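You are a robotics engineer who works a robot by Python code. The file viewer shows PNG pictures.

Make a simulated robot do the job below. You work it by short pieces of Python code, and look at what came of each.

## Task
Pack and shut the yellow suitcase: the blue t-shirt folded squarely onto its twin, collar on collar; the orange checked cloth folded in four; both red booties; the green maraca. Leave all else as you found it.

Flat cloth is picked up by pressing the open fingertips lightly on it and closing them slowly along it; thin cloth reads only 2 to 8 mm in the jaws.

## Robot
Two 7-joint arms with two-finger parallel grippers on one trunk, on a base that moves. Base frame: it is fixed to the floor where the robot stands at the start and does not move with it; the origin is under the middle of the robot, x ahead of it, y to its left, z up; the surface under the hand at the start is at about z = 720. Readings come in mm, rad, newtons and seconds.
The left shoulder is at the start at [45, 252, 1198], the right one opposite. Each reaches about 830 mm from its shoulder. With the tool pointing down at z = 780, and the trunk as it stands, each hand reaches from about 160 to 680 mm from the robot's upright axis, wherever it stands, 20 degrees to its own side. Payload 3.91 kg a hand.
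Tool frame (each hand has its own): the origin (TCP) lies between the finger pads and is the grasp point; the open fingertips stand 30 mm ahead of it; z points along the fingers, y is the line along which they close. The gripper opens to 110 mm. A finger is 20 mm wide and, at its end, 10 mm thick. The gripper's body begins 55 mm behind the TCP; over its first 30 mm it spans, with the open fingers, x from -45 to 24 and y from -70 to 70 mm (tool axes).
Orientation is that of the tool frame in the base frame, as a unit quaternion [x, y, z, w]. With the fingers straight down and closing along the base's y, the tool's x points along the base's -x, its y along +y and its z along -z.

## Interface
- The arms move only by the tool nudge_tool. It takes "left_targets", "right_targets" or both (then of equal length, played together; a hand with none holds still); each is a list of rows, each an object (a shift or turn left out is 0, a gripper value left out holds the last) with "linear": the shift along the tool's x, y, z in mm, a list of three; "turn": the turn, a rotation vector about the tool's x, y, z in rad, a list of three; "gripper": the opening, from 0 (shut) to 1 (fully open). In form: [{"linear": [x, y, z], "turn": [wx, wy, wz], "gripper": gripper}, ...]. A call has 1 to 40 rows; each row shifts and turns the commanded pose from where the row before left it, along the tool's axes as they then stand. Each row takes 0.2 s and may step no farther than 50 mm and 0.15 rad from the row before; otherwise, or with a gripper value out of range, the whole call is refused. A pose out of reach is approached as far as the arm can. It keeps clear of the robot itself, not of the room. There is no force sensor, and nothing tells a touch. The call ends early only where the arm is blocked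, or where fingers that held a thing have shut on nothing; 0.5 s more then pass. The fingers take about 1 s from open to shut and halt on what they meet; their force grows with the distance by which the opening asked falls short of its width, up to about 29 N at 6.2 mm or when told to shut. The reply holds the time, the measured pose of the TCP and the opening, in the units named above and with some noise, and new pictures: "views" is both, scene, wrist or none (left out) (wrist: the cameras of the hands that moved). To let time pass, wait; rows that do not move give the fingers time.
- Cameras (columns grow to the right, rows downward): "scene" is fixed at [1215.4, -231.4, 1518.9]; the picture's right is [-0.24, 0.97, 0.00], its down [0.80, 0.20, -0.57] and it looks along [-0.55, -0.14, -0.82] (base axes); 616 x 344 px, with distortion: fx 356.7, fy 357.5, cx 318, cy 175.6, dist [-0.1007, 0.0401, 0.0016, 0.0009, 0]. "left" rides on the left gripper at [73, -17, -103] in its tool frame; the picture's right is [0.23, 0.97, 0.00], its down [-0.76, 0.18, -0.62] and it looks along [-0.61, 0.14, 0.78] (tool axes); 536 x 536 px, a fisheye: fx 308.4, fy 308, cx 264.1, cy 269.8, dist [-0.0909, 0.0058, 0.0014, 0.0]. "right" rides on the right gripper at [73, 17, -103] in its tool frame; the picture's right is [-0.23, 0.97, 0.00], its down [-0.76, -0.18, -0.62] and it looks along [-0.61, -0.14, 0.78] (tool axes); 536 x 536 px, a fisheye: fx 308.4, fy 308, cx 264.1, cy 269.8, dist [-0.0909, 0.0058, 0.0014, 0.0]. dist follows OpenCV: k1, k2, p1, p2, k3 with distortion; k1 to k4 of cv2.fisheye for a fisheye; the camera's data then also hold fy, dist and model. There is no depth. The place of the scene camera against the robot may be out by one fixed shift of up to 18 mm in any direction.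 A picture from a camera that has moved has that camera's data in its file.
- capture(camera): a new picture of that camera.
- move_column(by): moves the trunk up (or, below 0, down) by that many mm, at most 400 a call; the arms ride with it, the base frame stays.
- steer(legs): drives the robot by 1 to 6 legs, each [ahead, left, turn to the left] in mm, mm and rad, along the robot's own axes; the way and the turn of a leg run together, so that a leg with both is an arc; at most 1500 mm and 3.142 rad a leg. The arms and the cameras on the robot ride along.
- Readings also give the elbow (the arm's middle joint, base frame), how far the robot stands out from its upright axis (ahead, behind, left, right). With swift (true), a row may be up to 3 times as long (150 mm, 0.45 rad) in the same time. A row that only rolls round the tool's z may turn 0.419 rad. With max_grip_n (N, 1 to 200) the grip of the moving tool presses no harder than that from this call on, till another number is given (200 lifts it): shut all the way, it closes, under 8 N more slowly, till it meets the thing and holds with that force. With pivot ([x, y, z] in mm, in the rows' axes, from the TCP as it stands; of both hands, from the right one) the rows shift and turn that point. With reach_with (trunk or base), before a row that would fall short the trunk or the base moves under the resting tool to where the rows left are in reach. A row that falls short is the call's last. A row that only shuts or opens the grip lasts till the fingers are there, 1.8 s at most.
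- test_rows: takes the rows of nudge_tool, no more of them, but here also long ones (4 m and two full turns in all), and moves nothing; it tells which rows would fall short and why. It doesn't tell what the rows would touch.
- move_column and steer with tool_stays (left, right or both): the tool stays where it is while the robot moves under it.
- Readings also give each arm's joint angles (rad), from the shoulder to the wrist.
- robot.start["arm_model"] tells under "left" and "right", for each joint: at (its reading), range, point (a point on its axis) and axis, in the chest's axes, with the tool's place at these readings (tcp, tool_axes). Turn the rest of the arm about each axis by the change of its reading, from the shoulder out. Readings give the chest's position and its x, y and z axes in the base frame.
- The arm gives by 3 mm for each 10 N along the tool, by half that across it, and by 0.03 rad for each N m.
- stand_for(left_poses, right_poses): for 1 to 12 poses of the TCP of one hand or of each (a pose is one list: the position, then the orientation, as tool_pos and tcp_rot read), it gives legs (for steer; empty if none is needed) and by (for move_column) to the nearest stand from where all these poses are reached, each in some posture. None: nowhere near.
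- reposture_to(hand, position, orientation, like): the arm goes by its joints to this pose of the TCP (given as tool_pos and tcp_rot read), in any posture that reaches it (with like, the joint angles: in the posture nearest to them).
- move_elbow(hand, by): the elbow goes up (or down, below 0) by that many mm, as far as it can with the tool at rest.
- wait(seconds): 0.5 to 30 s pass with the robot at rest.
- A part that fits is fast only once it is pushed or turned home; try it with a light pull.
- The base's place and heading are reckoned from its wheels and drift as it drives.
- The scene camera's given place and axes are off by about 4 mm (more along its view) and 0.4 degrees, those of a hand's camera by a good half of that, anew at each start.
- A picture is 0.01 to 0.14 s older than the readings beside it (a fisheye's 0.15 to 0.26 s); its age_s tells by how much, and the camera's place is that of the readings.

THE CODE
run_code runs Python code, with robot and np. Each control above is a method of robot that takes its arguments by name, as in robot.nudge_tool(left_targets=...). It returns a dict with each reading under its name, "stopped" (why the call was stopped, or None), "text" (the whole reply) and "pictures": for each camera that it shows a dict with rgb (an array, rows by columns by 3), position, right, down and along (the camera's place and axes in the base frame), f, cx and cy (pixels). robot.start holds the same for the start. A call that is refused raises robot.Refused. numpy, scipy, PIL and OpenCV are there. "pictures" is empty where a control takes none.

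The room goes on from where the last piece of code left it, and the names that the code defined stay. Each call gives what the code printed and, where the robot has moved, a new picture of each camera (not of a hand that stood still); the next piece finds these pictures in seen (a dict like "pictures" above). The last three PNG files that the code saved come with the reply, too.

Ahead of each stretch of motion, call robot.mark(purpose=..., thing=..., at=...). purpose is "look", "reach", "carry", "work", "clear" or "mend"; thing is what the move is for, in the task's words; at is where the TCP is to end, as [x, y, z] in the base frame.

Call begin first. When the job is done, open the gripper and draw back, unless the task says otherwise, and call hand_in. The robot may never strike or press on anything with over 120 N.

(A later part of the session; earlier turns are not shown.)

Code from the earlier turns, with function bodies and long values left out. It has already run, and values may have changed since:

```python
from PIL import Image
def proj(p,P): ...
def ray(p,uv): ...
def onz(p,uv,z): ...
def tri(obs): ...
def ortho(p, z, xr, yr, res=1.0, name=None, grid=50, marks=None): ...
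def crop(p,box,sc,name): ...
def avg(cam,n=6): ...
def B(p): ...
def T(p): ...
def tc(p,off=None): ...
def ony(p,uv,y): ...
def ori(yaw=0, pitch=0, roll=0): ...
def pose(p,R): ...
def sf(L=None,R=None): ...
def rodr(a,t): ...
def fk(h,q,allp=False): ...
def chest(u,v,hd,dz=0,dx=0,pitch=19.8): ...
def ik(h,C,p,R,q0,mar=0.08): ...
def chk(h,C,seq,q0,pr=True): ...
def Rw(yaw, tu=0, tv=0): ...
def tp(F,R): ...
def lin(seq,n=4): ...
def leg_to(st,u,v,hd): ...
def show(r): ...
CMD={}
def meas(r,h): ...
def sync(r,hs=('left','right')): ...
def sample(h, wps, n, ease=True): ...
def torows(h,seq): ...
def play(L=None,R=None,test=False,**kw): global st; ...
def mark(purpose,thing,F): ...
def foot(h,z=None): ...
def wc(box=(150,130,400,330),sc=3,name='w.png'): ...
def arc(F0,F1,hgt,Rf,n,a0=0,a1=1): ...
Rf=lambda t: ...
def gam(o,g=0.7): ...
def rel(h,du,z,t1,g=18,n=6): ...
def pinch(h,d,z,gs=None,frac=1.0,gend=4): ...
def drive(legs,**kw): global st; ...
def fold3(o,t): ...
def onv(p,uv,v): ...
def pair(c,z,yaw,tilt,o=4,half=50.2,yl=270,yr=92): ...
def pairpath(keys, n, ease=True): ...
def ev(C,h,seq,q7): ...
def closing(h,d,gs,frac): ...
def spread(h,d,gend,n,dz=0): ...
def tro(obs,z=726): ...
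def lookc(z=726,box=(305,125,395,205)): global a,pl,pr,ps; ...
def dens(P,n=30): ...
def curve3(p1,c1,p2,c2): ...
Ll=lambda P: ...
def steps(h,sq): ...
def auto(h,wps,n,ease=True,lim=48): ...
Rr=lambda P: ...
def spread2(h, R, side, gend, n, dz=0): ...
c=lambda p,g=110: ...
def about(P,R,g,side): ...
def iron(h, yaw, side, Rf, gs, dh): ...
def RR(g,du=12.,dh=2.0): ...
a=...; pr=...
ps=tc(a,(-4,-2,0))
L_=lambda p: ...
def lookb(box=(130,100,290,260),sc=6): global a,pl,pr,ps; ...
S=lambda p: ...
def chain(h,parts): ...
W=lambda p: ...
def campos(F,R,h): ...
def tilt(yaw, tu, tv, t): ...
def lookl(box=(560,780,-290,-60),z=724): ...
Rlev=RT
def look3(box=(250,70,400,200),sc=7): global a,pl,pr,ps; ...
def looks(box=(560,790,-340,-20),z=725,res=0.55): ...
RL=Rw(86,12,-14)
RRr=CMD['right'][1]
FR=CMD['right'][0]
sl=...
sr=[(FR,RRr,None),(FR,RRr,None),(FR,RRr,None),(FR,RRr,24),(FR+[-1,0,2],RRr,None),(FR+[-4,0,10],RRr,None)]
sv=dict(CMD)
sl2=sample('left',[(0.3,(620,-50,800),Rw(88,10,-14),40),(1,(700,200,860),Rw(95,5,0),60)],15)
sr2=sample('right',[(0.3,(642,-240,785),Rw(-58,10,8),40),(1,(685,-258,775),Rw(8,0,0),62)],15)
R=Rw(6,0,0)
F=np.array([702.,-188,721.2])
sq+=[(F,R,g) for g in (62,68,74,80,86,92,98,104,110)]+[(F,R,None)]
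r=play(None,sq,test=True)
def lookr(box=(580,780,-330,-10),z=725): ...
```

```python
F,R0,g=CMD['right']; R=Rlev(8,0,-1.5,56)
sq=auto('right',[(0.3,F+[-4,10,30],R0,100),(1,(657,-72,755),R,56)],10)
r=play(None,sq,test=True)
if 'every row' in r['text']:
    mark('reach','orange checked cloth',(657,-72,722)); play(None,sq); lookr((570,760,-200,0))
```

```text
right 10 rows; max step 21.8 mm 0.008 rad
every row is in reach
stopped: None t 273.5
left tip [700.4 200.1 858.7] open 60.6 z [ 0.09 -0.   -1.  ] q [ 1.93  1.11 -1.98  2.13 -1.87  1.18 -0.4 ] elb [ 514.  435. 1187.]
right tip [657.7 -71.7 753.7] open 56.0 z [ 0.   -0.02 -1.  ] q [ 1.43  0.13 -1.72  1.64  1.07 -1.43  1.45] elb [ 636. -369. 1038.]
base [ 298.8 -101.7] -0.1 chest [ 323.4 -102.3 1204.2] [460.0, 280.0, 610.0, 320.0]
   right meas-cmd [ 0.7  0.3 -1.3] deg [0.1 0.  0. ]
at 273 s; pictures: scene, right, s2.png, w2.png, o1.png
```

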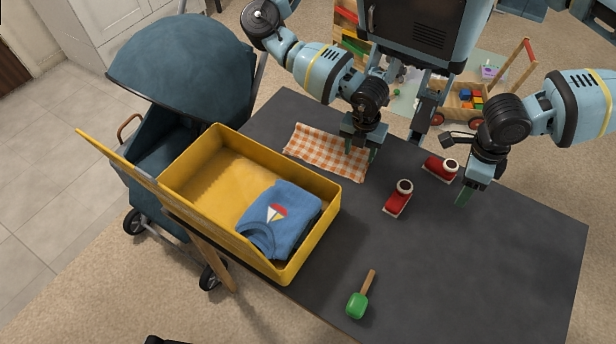

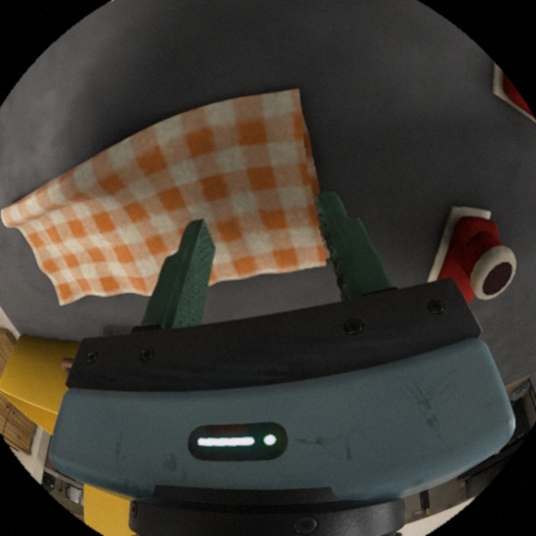

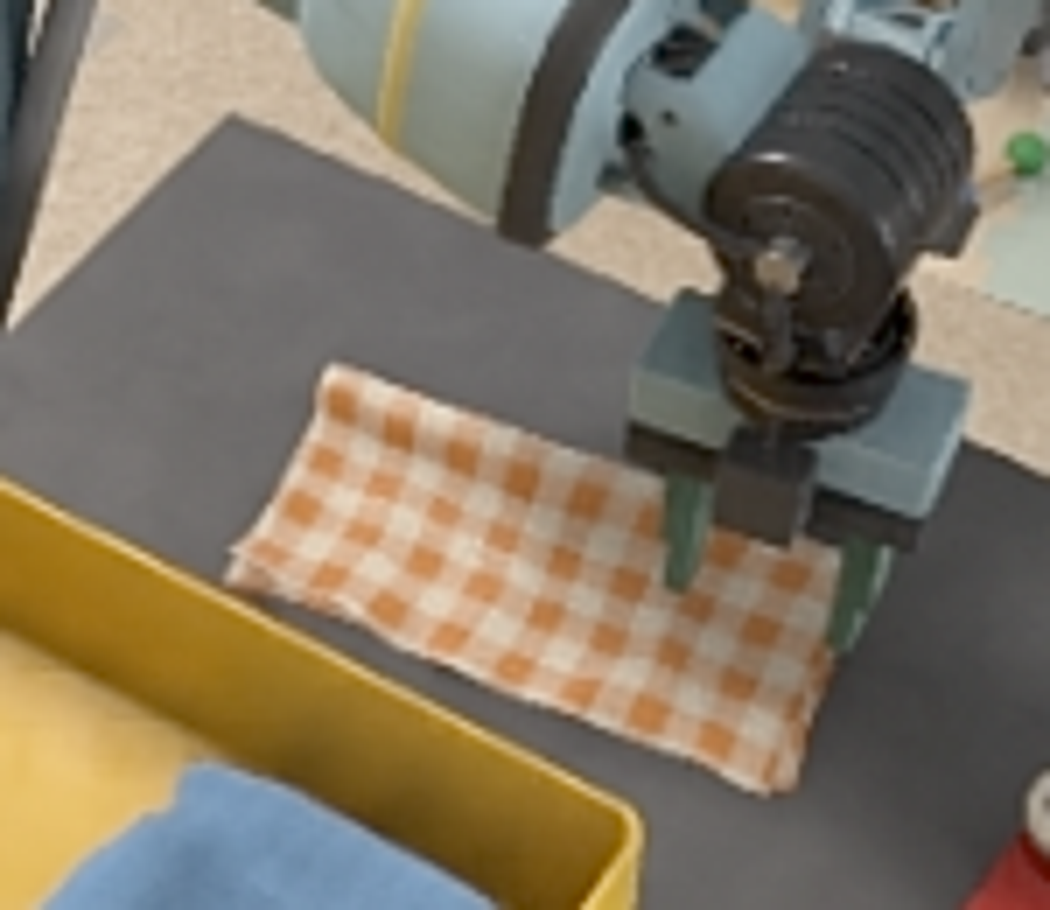

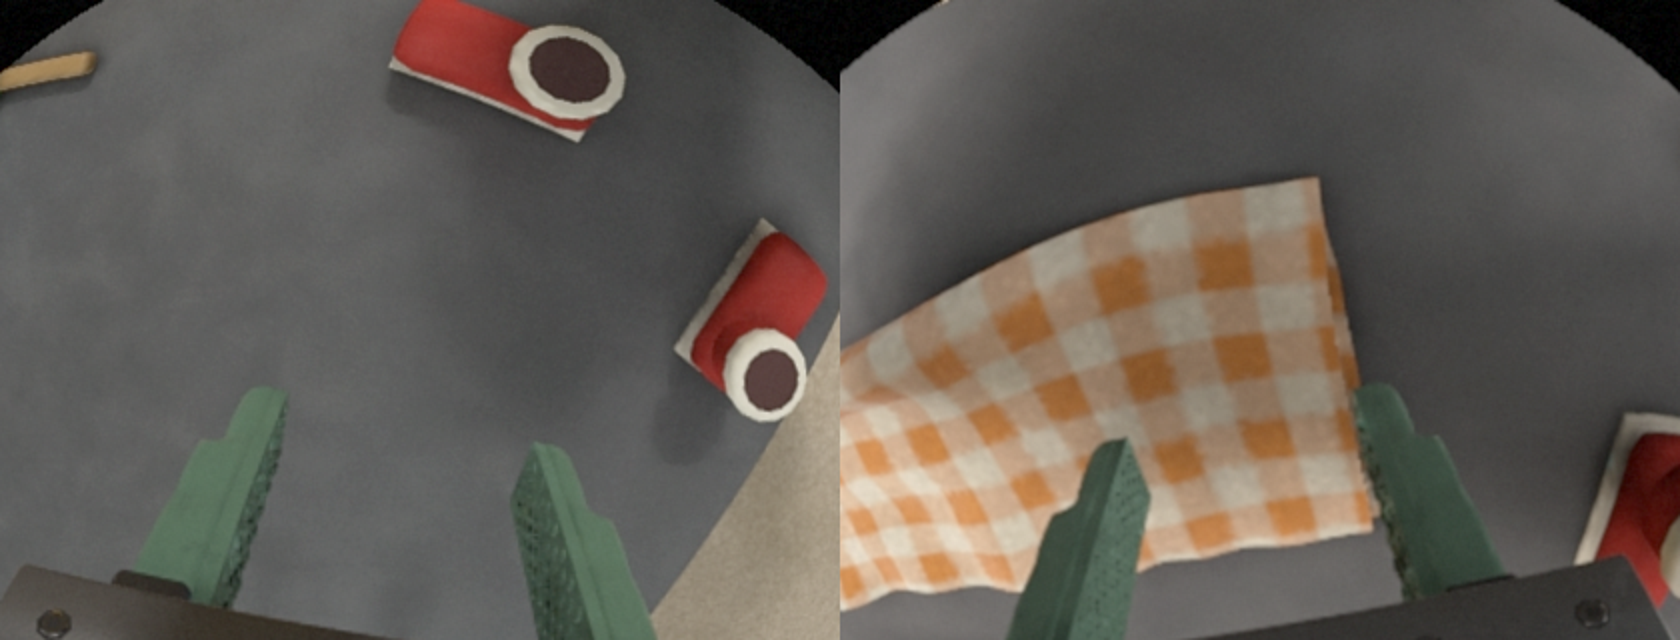

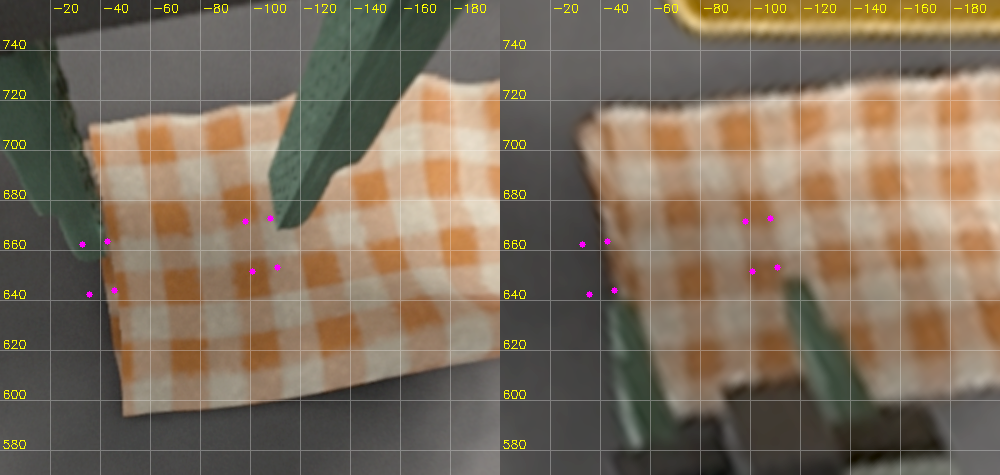

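```python
R=Rlev(8,0,-1.3,56); Fc=np.array([654.,-70,719.6]); IN=Fc-R[:,1]*33
sq=[(Fc+[0,0,20],R,None),(Fc+[0,0,6],R,None),(Fc,R,None),(Fc,R,None)]
prev=None
for gi in [52,48,44,40,36,32,28,24,20,16,13,0,0,0]:
    R=Rlev(8,0,-1.3*(max(gi,30)+10)/66*1.2,max(gi,30)); sq.append((about(IN,R,max(gi,5),-1),R,prev)); prev=gi
Fe=sq[-1][0]
sq+=[(Fe+[0,0,5],R,None),(Fe+[0,0,12],R,None),(Fe+[0,-2,24],R,None),(Fe+[0,-5,40],R,None)]
r=play(None,sq,test=True)
if 'every row' in r['text']:
    play(None,sq); lookr((570,760,-220,-20))
    crop(gam(pr['rgb']),(130,60,400,300),4,'w2.png'); crop(gam(a['rgb']),(320,120,390,190),12,'s2.png')
```

```text
right 22 rows; max step 16.3 mm 0.004 rad
every row is in reach
stopped: None t 278.9
left tip [700.5 199.9 858.8] open 60.6 z [ 0.09 -0.   -1.  ] q [ 1.93  1.11 -1.98  2.13 -1.87  1.18 -0.4 ] elb [ 514.  435. 1187.]
right tip [658.7 -99.9 759. ] open 4.1 z [ 0.01 -0.02 -1.  ] q [ 1.44  0.22 -1.72  1.73  1.06 -1.44  1.45] elb [ 636. -396. 1042.]
base [ 298.8 -101.7] -0.1 chest [ 323.7 -102.5 1203.9] [460.0, 280.0, 610.0, 350.0]
   right meas-cmd [ 1.1  0.3 -1.1] deg [-0.1 -0.3  0.2]
at 279 s; pictures: scene, right, o1.png, w2.png, s2.png
```

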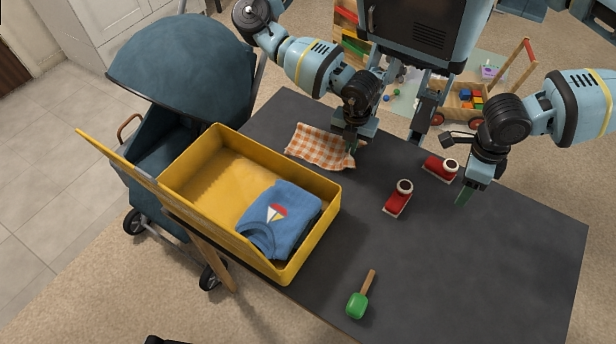

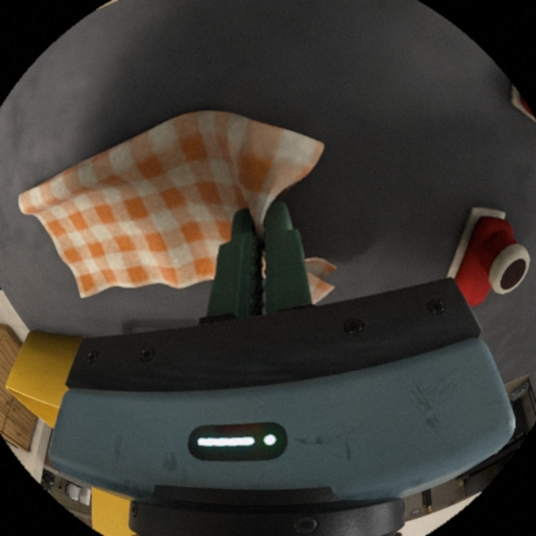

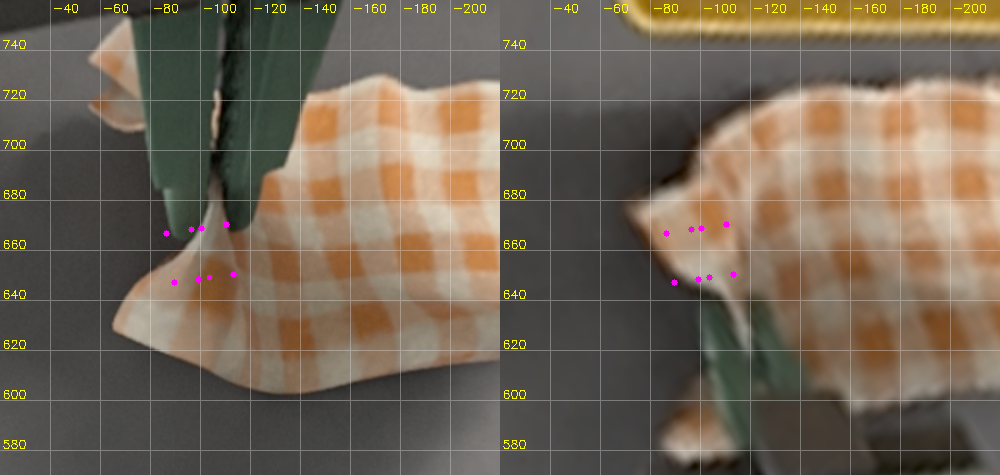

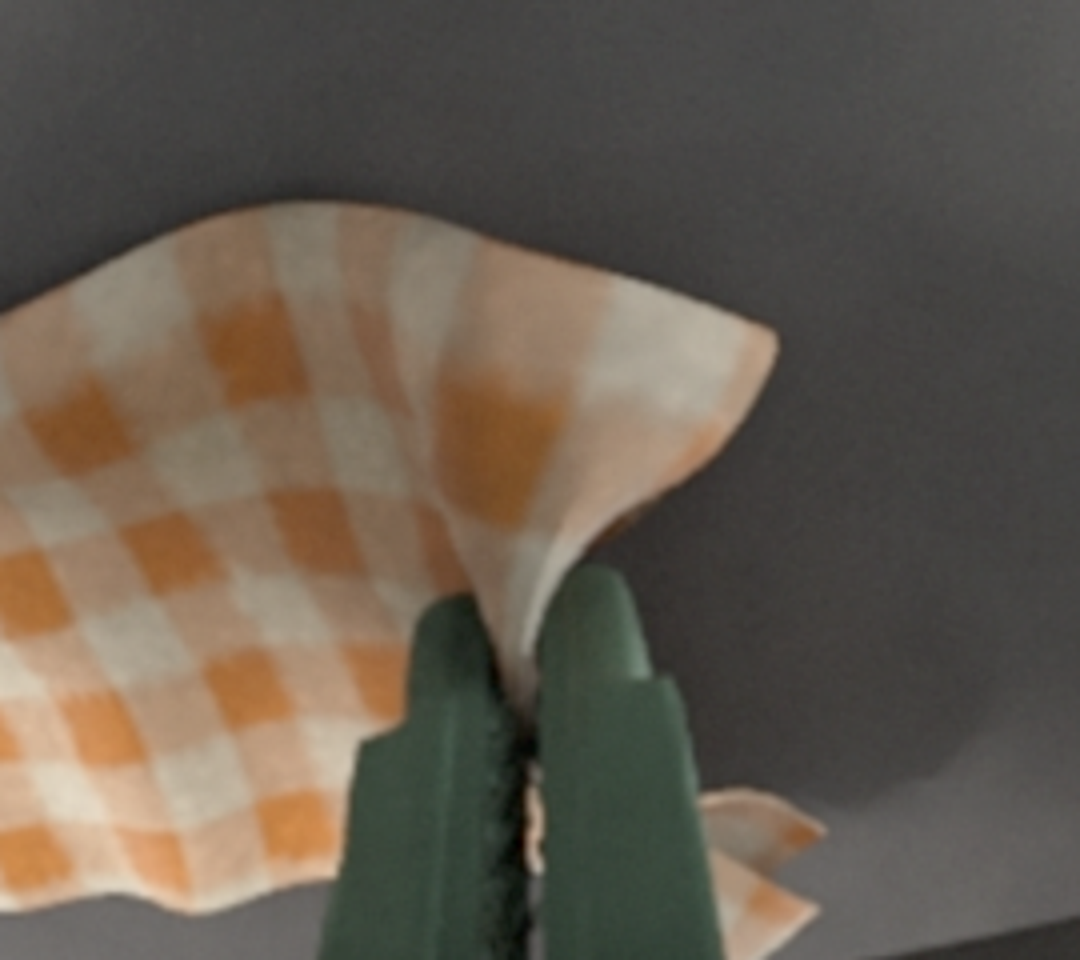

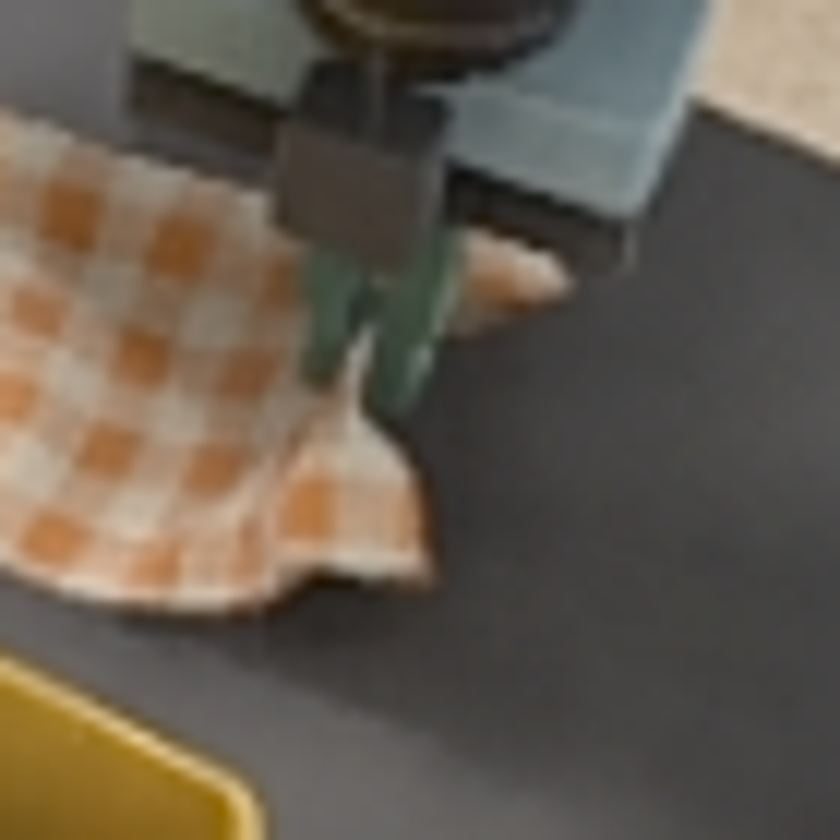

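```python
sq=auto('right',[(0.45,(668,-170,860),Rw(6,3,0),None),(1,(700,-225,985),Rw(3,10,0),None)],11)
r=play(None,sq,test=True)
if 'every row' in r['text']:
    mark('carry','orange checked cloth',(883,-320,735)); play(None,sq); look3((240,40,380,190),7)
```

```text
right 11 rows; max step 29.9 mm 0.027 rad
every row is in reach
stopped: None t 281.5
left tip [700.5 200.  858.6] open 60.6 z [ 0.09 -0.   -1.  ] q [ 1.93  1.11 -1.99  2.13 -1.87  1.18 -0.4 ] elb [ 514.  435. 1188.]
right tip [ 700.6 -225.3  983.6] open 4.1 z [ 0.17 -0.   -0.99] q [ 1.81  0.64 -1.44  2.2   1.36 -1.67  1.47] elb [ 626. -530. 1171.]
base [ 298.8 -101.7] -0.1 chest [ 323.4 -102.6 1204.6] [460.0, 280.0, 610.0, 490.0]
   right meas-cmd [ 0.6 -0.3 -1.4] deg [-0.3  0.1  0.2]
at 283 s; pictures: scene, right, s2.png, w2.png
```

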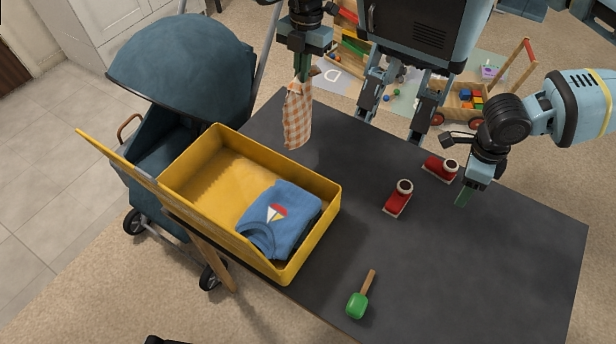

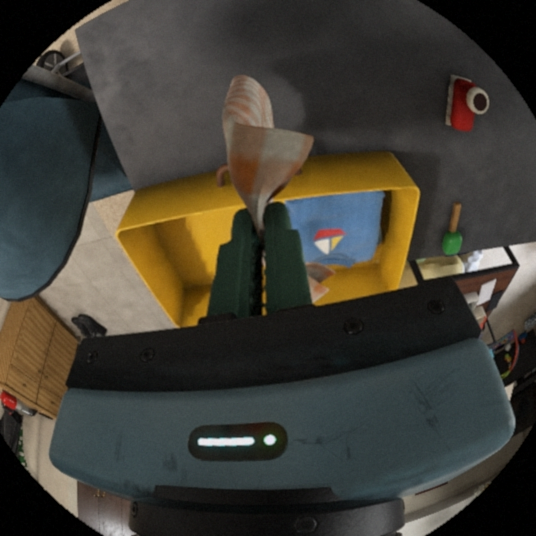

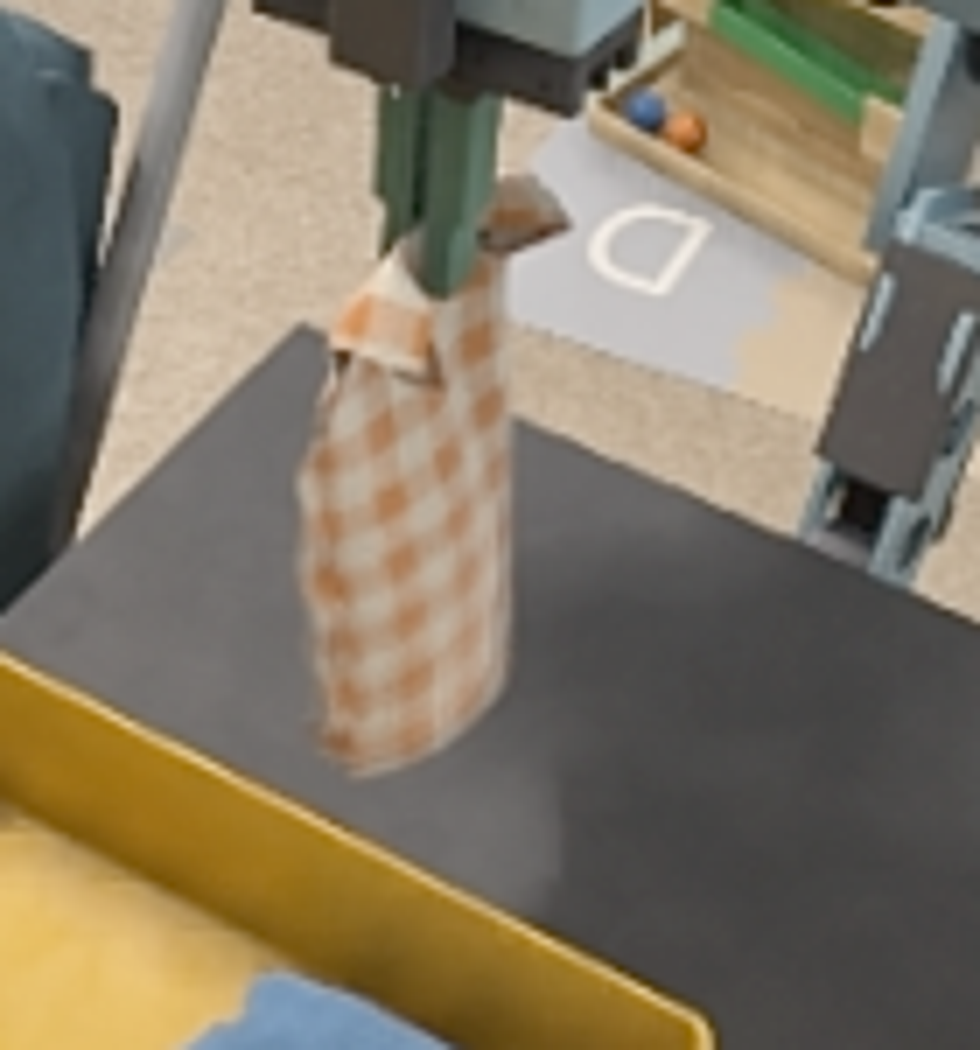

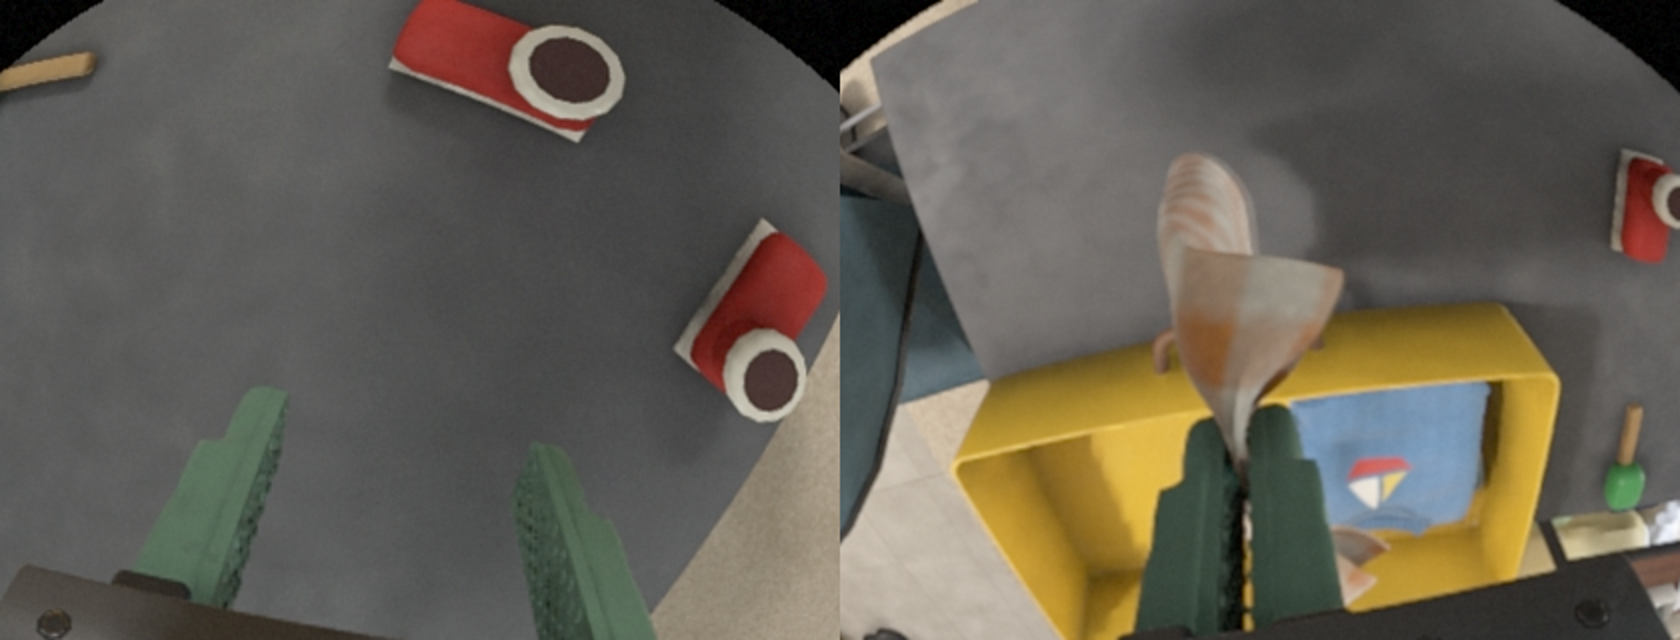

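```python
sq=auto('right',[(0.3,(735,-250,1052),Rw(2,16,0),None),(0.68,(868,-285,1052),Rw(0,14,0),None),(1,(886,-283,955),Rw(0,3,-3),None)],15)
r=play(None,sq,test=True)
def lookk(z=727,box=(790,1070,-460,-200)):
    global a,ps,pr
    a=avg('scene',5); ps=tc(a,(-4,-2,0)); pr=tc(avg('right',3),(0,0,0))
    crop(gam(a['rgb']),(160,90,300,240),7,'s2.png'); crop(gam(pr['rgb']),(60,0,480,320),3,'w2.png')
    Image.fromarray(gam(np.hstack([ortho(p,z,box[:2],box[2:],0.4,None,20,foot('right')) for p in (pr,ps)]))).save('o1.png')
if 'every row' in r['text']:
    play(None,sq); robot.wait(seconds=0.5); lookk()
```

```text
right 15 rows; max step 39.9 mm 0.047 rad
every row is in reach
stopped: None t 287.1
left tip [700.6 200.  858.8] open 60.6 z [ 0.09 -0.   -1.  ] q [ 1.96  1.1  -2.02  2.13 -1.86  1.17 -0.4 ] elb [ 516.  435. 1192.]
right tip [ 886.7 -282.6  953.8] open 4.1 z [ 0.05 -0.06 -1.  ] q [ 1.79  0.48 -1.45  1.34  1.37 -1.62  0.85] elb [ 650. -482. 1164.]
base [ 298.8 -101.7] -0.1 chest [ 323.3 -102.2 1204.9] [630.0, 280.0, 610.0, 450.0]
   right meas-cmd [ 0.7  0.4 -1.2] deg [-0.2 -0.1 -0. ]
at 288 s; pictures: scene, right, s2.png, w2.png, o1.png
```

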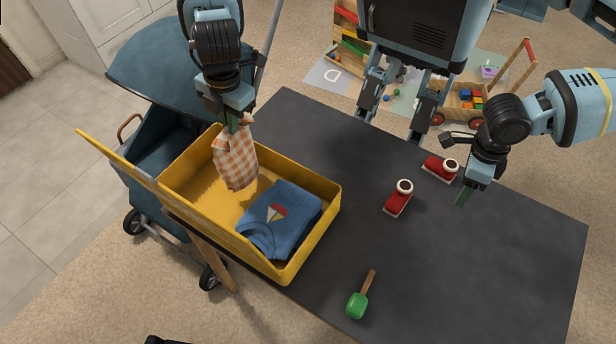

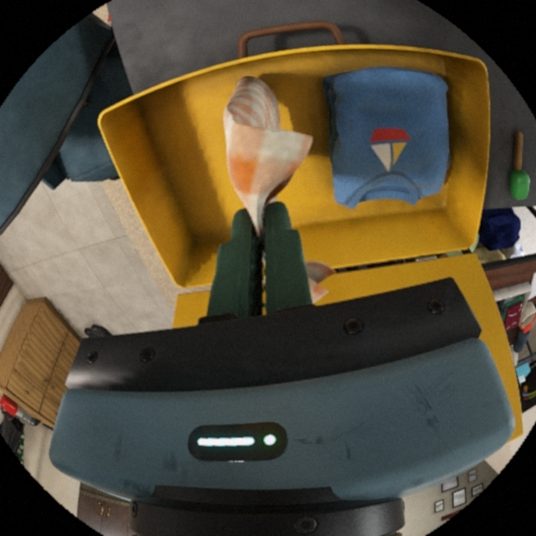

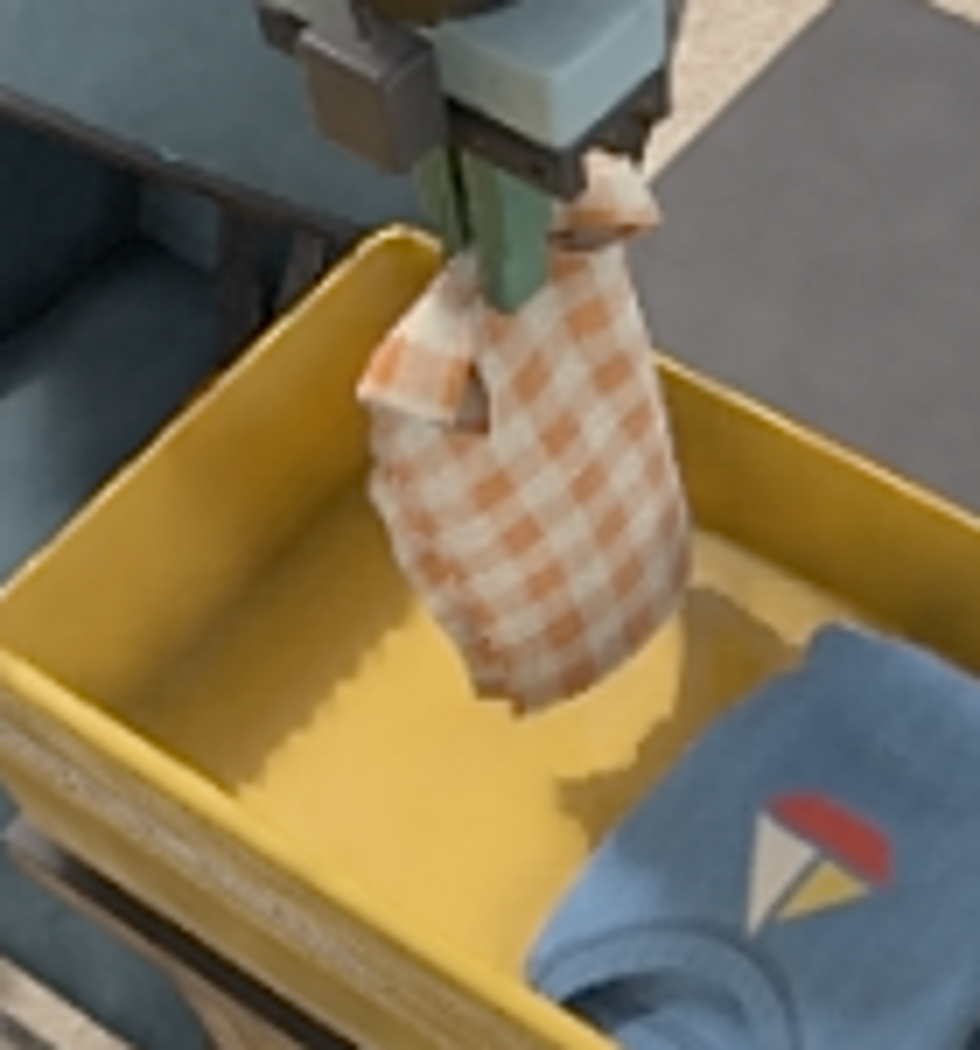

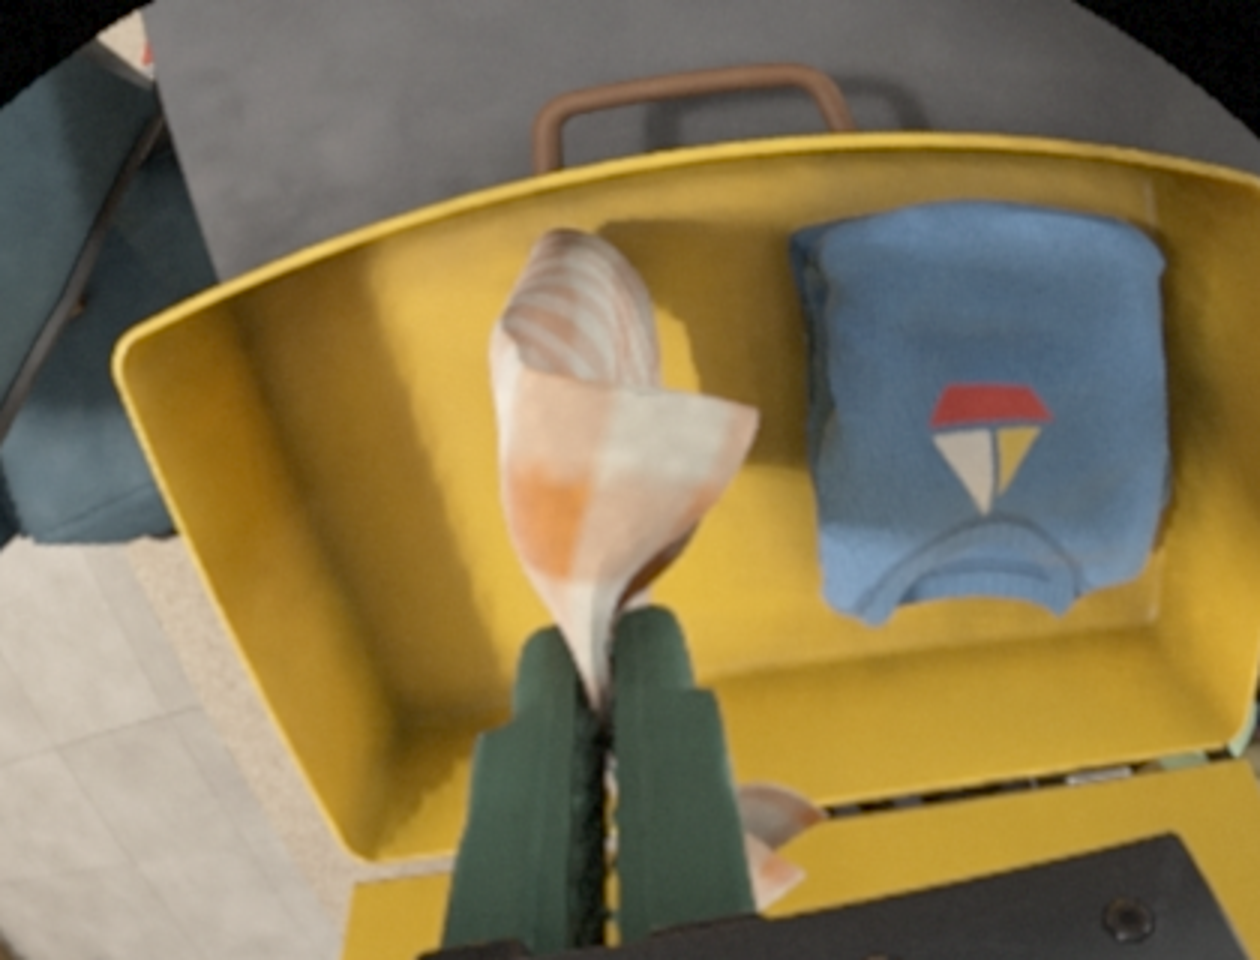

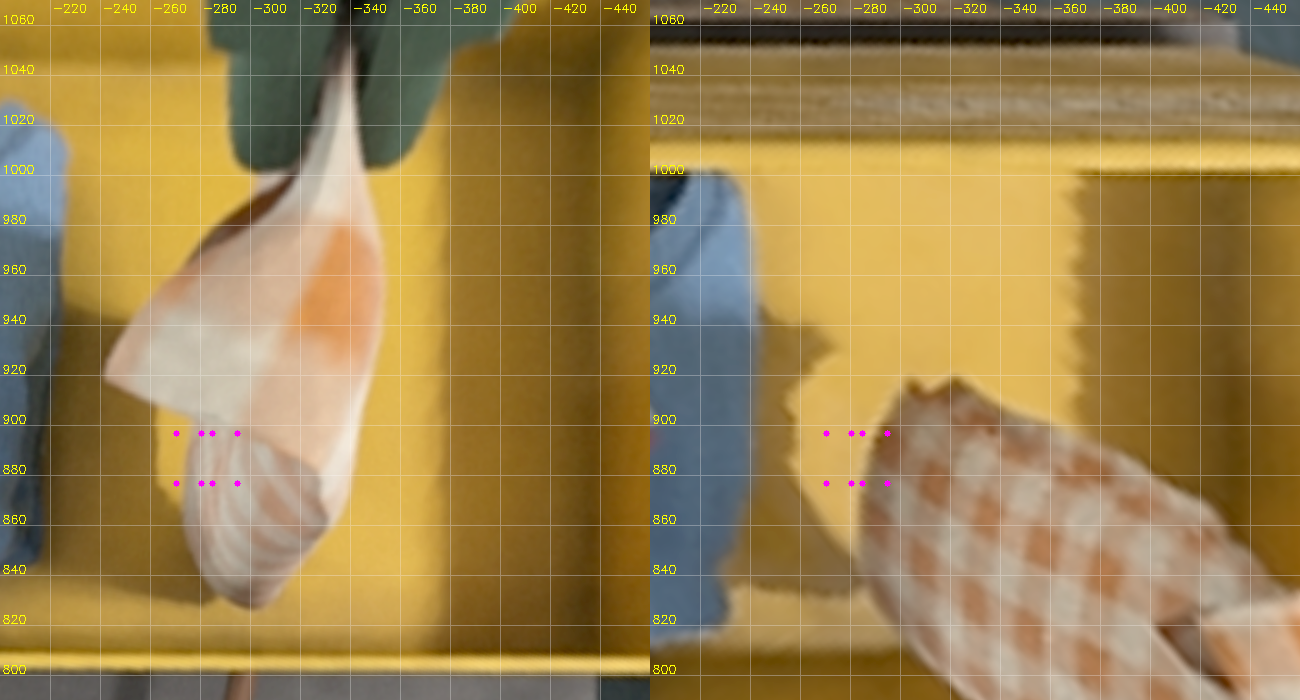

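```python
sq=auto('right',[(0.2,(897,-285,938),Rw(0,1,-5),None),(0.45,(898,-335,905),Rw(0,0,-9),None),(0.75,(898,-388,852),Rw(0,0,-14),None),(1,(898,-404,812),Rw(0,0,-16),None)],16)
r=play(None,sq,test=True)
if 'every row' in r['text']:
    play(None,sq); lookk()
```

```text
right 16 rows; max step 22.2 mm 0.023 rad
every row is in reach
stopped: None t 291.2
left tip [700.5 200.  858.6] open 60.6 z [ 0.09 -0.   -1.  ] q [ 1.96  1.1  -2.02  2.13 -1.86  1.17 -0.4 ] elb [ 516.  435. 1191.]
right tip [ 899.1 -403.4  811.2] open 4.1 z [ 0.01 -0.28 -0.96] q [ 1.64  0.49 -1.63  1.07  1.21 -1.45  0.65] elb [ 638. -485. 1112.]
base [ 298.8 -101.7] -0.1 chest [ 323.9 -102.5 1203.9] [650.0, 280.0, 610.0, 450.0]
   right meas-cmd [ 1.1  0.6 -0.8] deg [-0.  -0.3  0.1]
at 291 s; pictures: scene, right, s2.png, w2.png, o1.png
```

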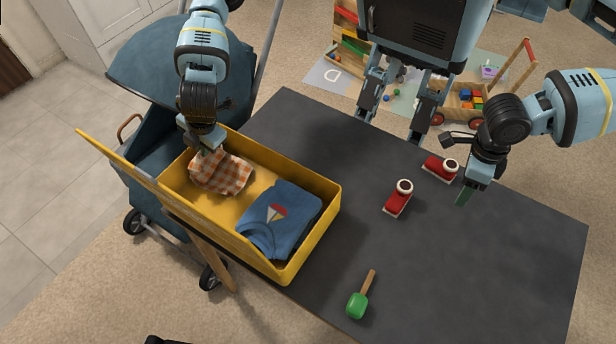

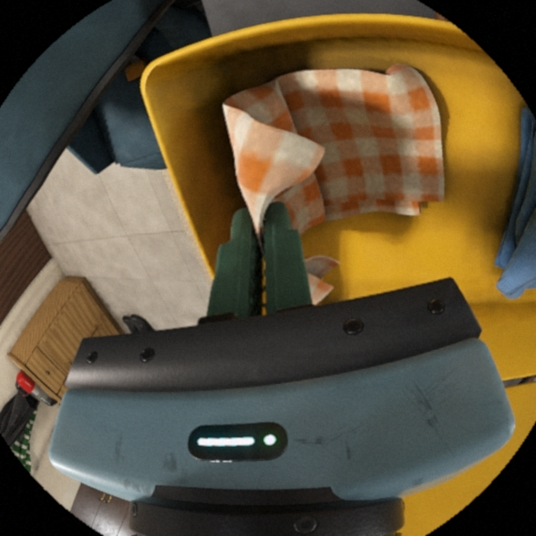

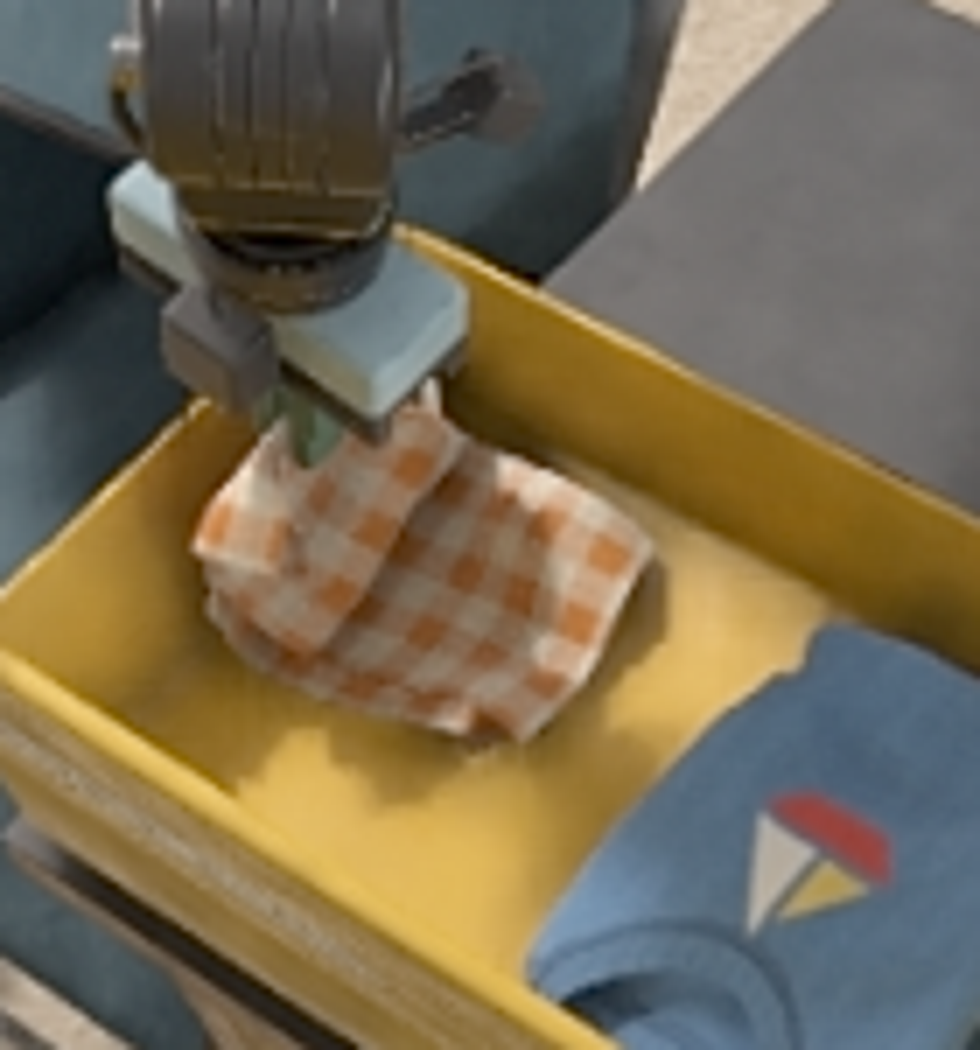

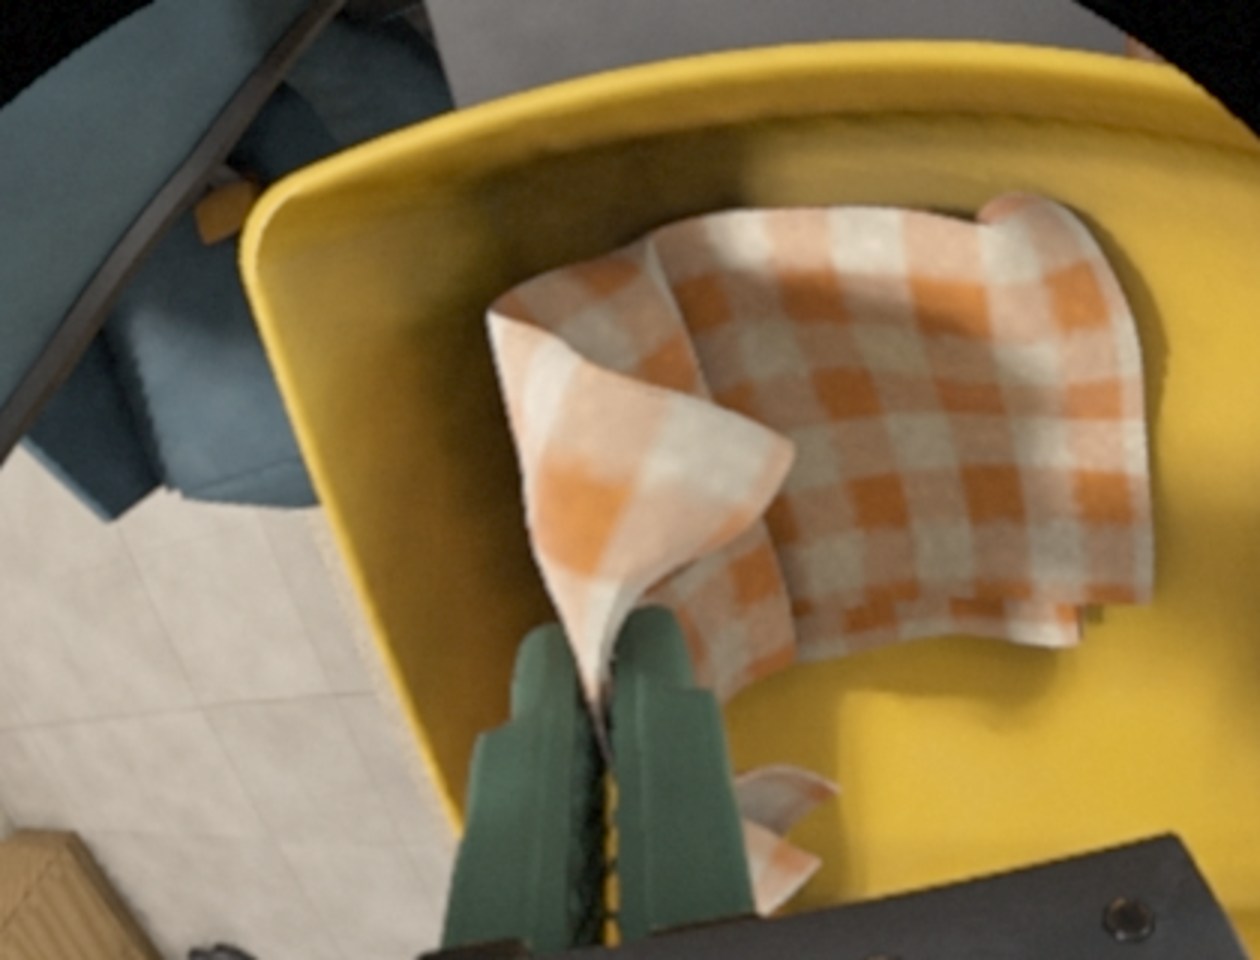

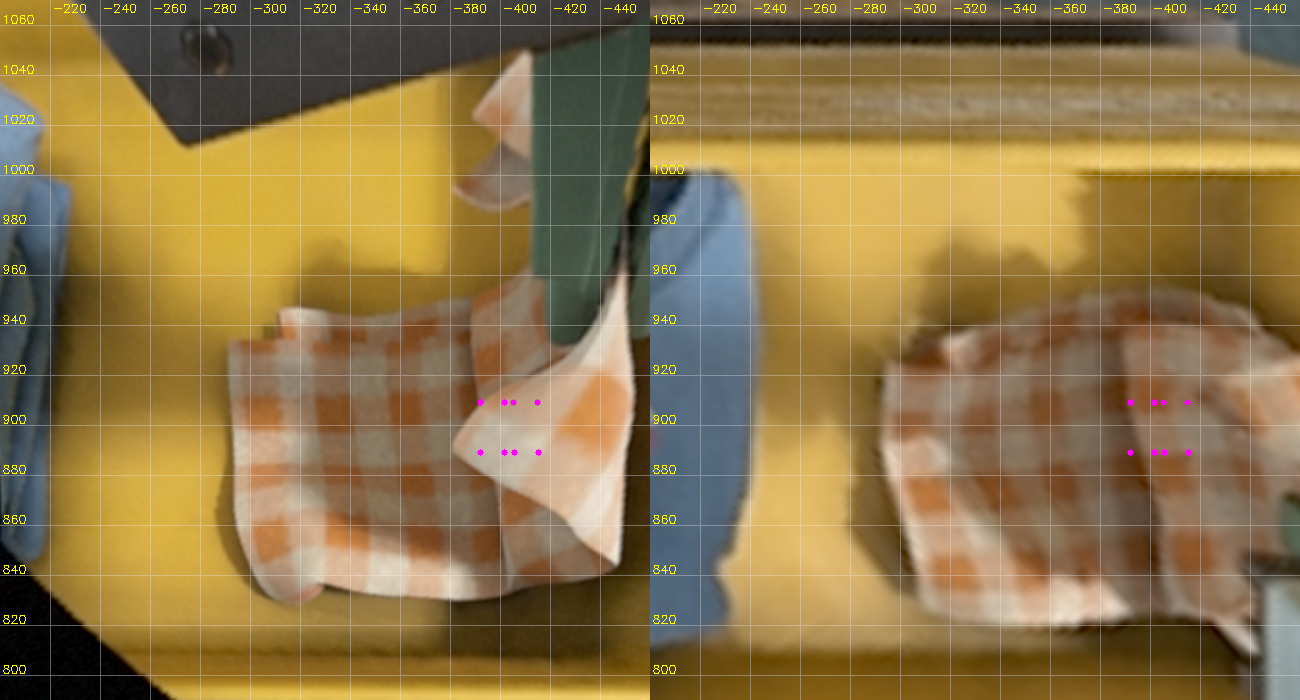

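```python
p8=avg('right',8); crop(gam(p8['rgb']),(340,50,470,230),6,'w2.png')
a8=avg('scene',12); crop(gam(a8['rgb']),(205,155,265,205),16,'s2.png')
S=lambda p:np.array(p)/7+(160,90); W=lambda p:np.array(p)/3+(60,0)
print(tri([(ps,S((525,742))),(pr,W((1150,603)))]))
print(tri([(ps,S((465,728))),(pr,W((1078,645)))]))
print(tri([(ps,S((655,548))),(pr,W((1085,215)))]))
```

```text
(array([ 928.8, -291.1,  733.1]), [array([-1. ,  0.1]), array([ 2.2, -2.2])])
(array([ 938.1, -311.5,  738.5]), [array([-1.2, -0. ]), array([ 2.7, -2.5])])
(array([ 832.3, -303.6,  732.8]), [array([-0.4,  0.1]), array([ 0.7, -1.2])])
at 291 s; pictures: w2.png, s2.png
```

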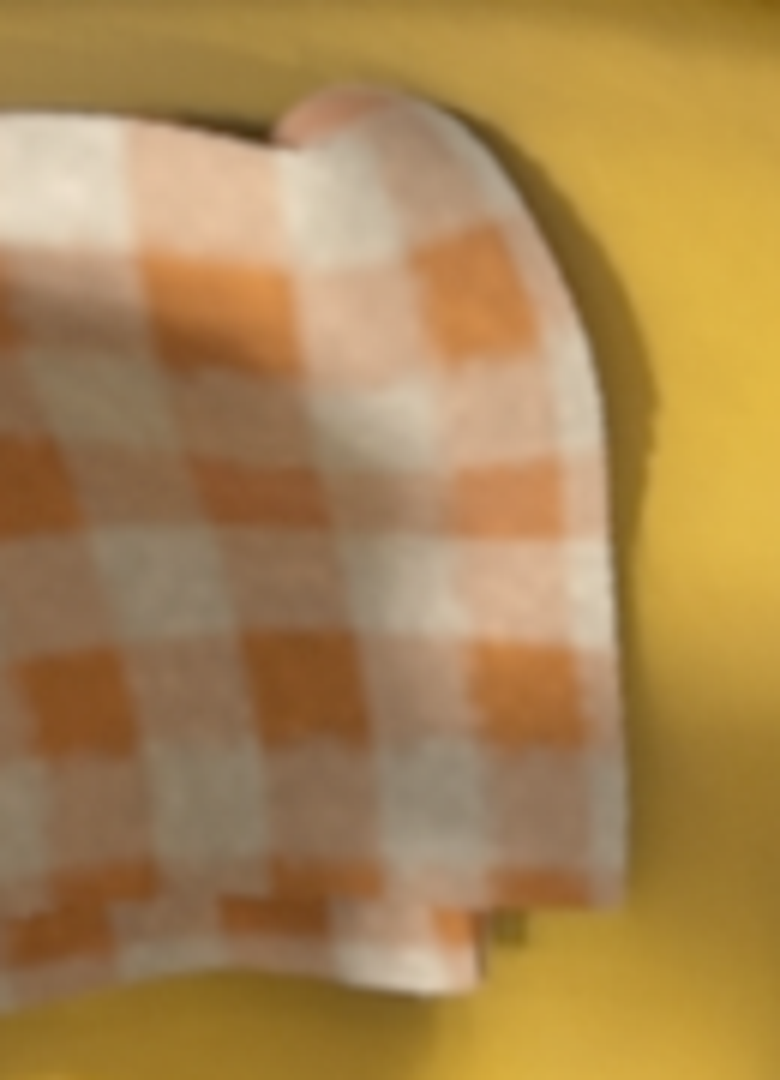

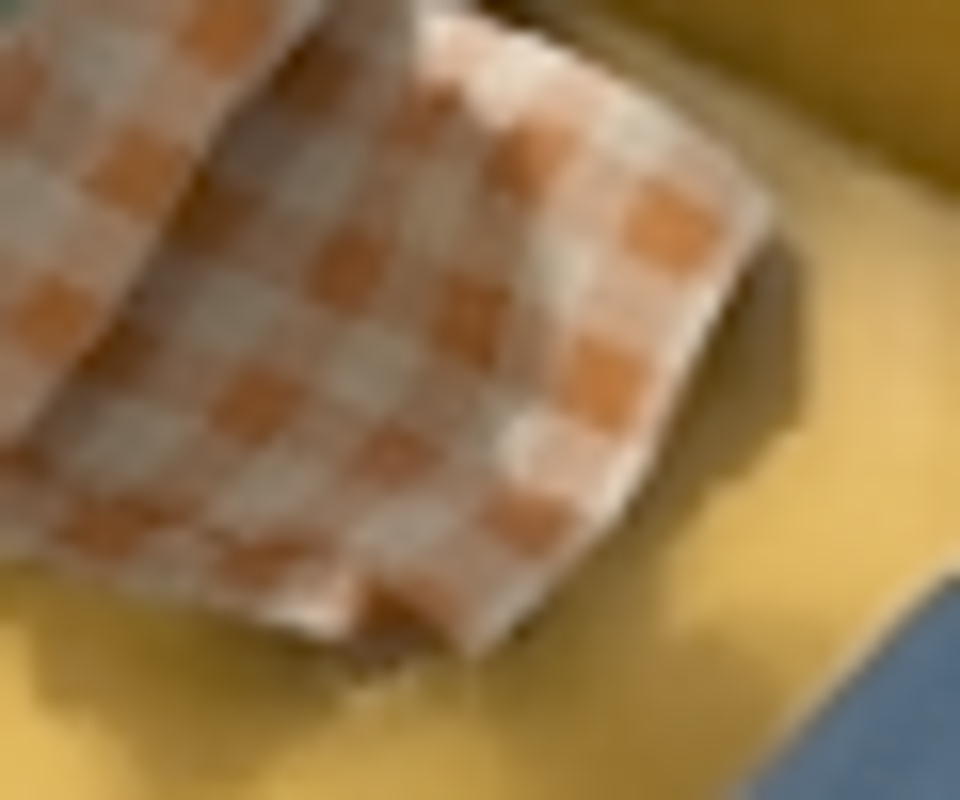

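```python
sq=auto('right',[(0.4,(894,-378,795),Rw(0,0,-9),None),(0.75,(889,-353,760),Rw(0,0,-3),None),(1,(888,-349,738),Rw(0,0,-2),None)],10)
r=play(None,sq,test=True)
if 'every row' in r['text']:
    mark('work','orange checked cloth',sq[-1][0]); play(None,sq); lookk(730)
```

```text
right 10 rows; max step 16.8 mm 0.038 rad
every row is in reach
stopped: None t 293.8
left tip [700.4 199.9 858.7] open 60.6 z [ 0.09 -0.   -1.  ] q [ 1.96  1.1  -2.02  2.13 -1.86  1.17 -0.4 ] elb [ 516.  435. 1191.]
right tip [ 888.6 -348.7  737.2] open 4.1 z [-0.   -0.04 -1.  ] q [ 1.48  0.43 -1.52  0.95  1.29 -1.25  0.56] elb [ 629. -467. 1066.]
base [ 298.8 -101.7] -0.1 chest [ 323.8 -102.5 1203.9] [640.0, 280.0, 610.0, 430.0]
   right meas-cmd [ 0.6  0.3 -0.8] deg [-0.2  0.1 -0.1]
at 294 s; pictures: scene, right, s2.png, w2.png, o1.png
```

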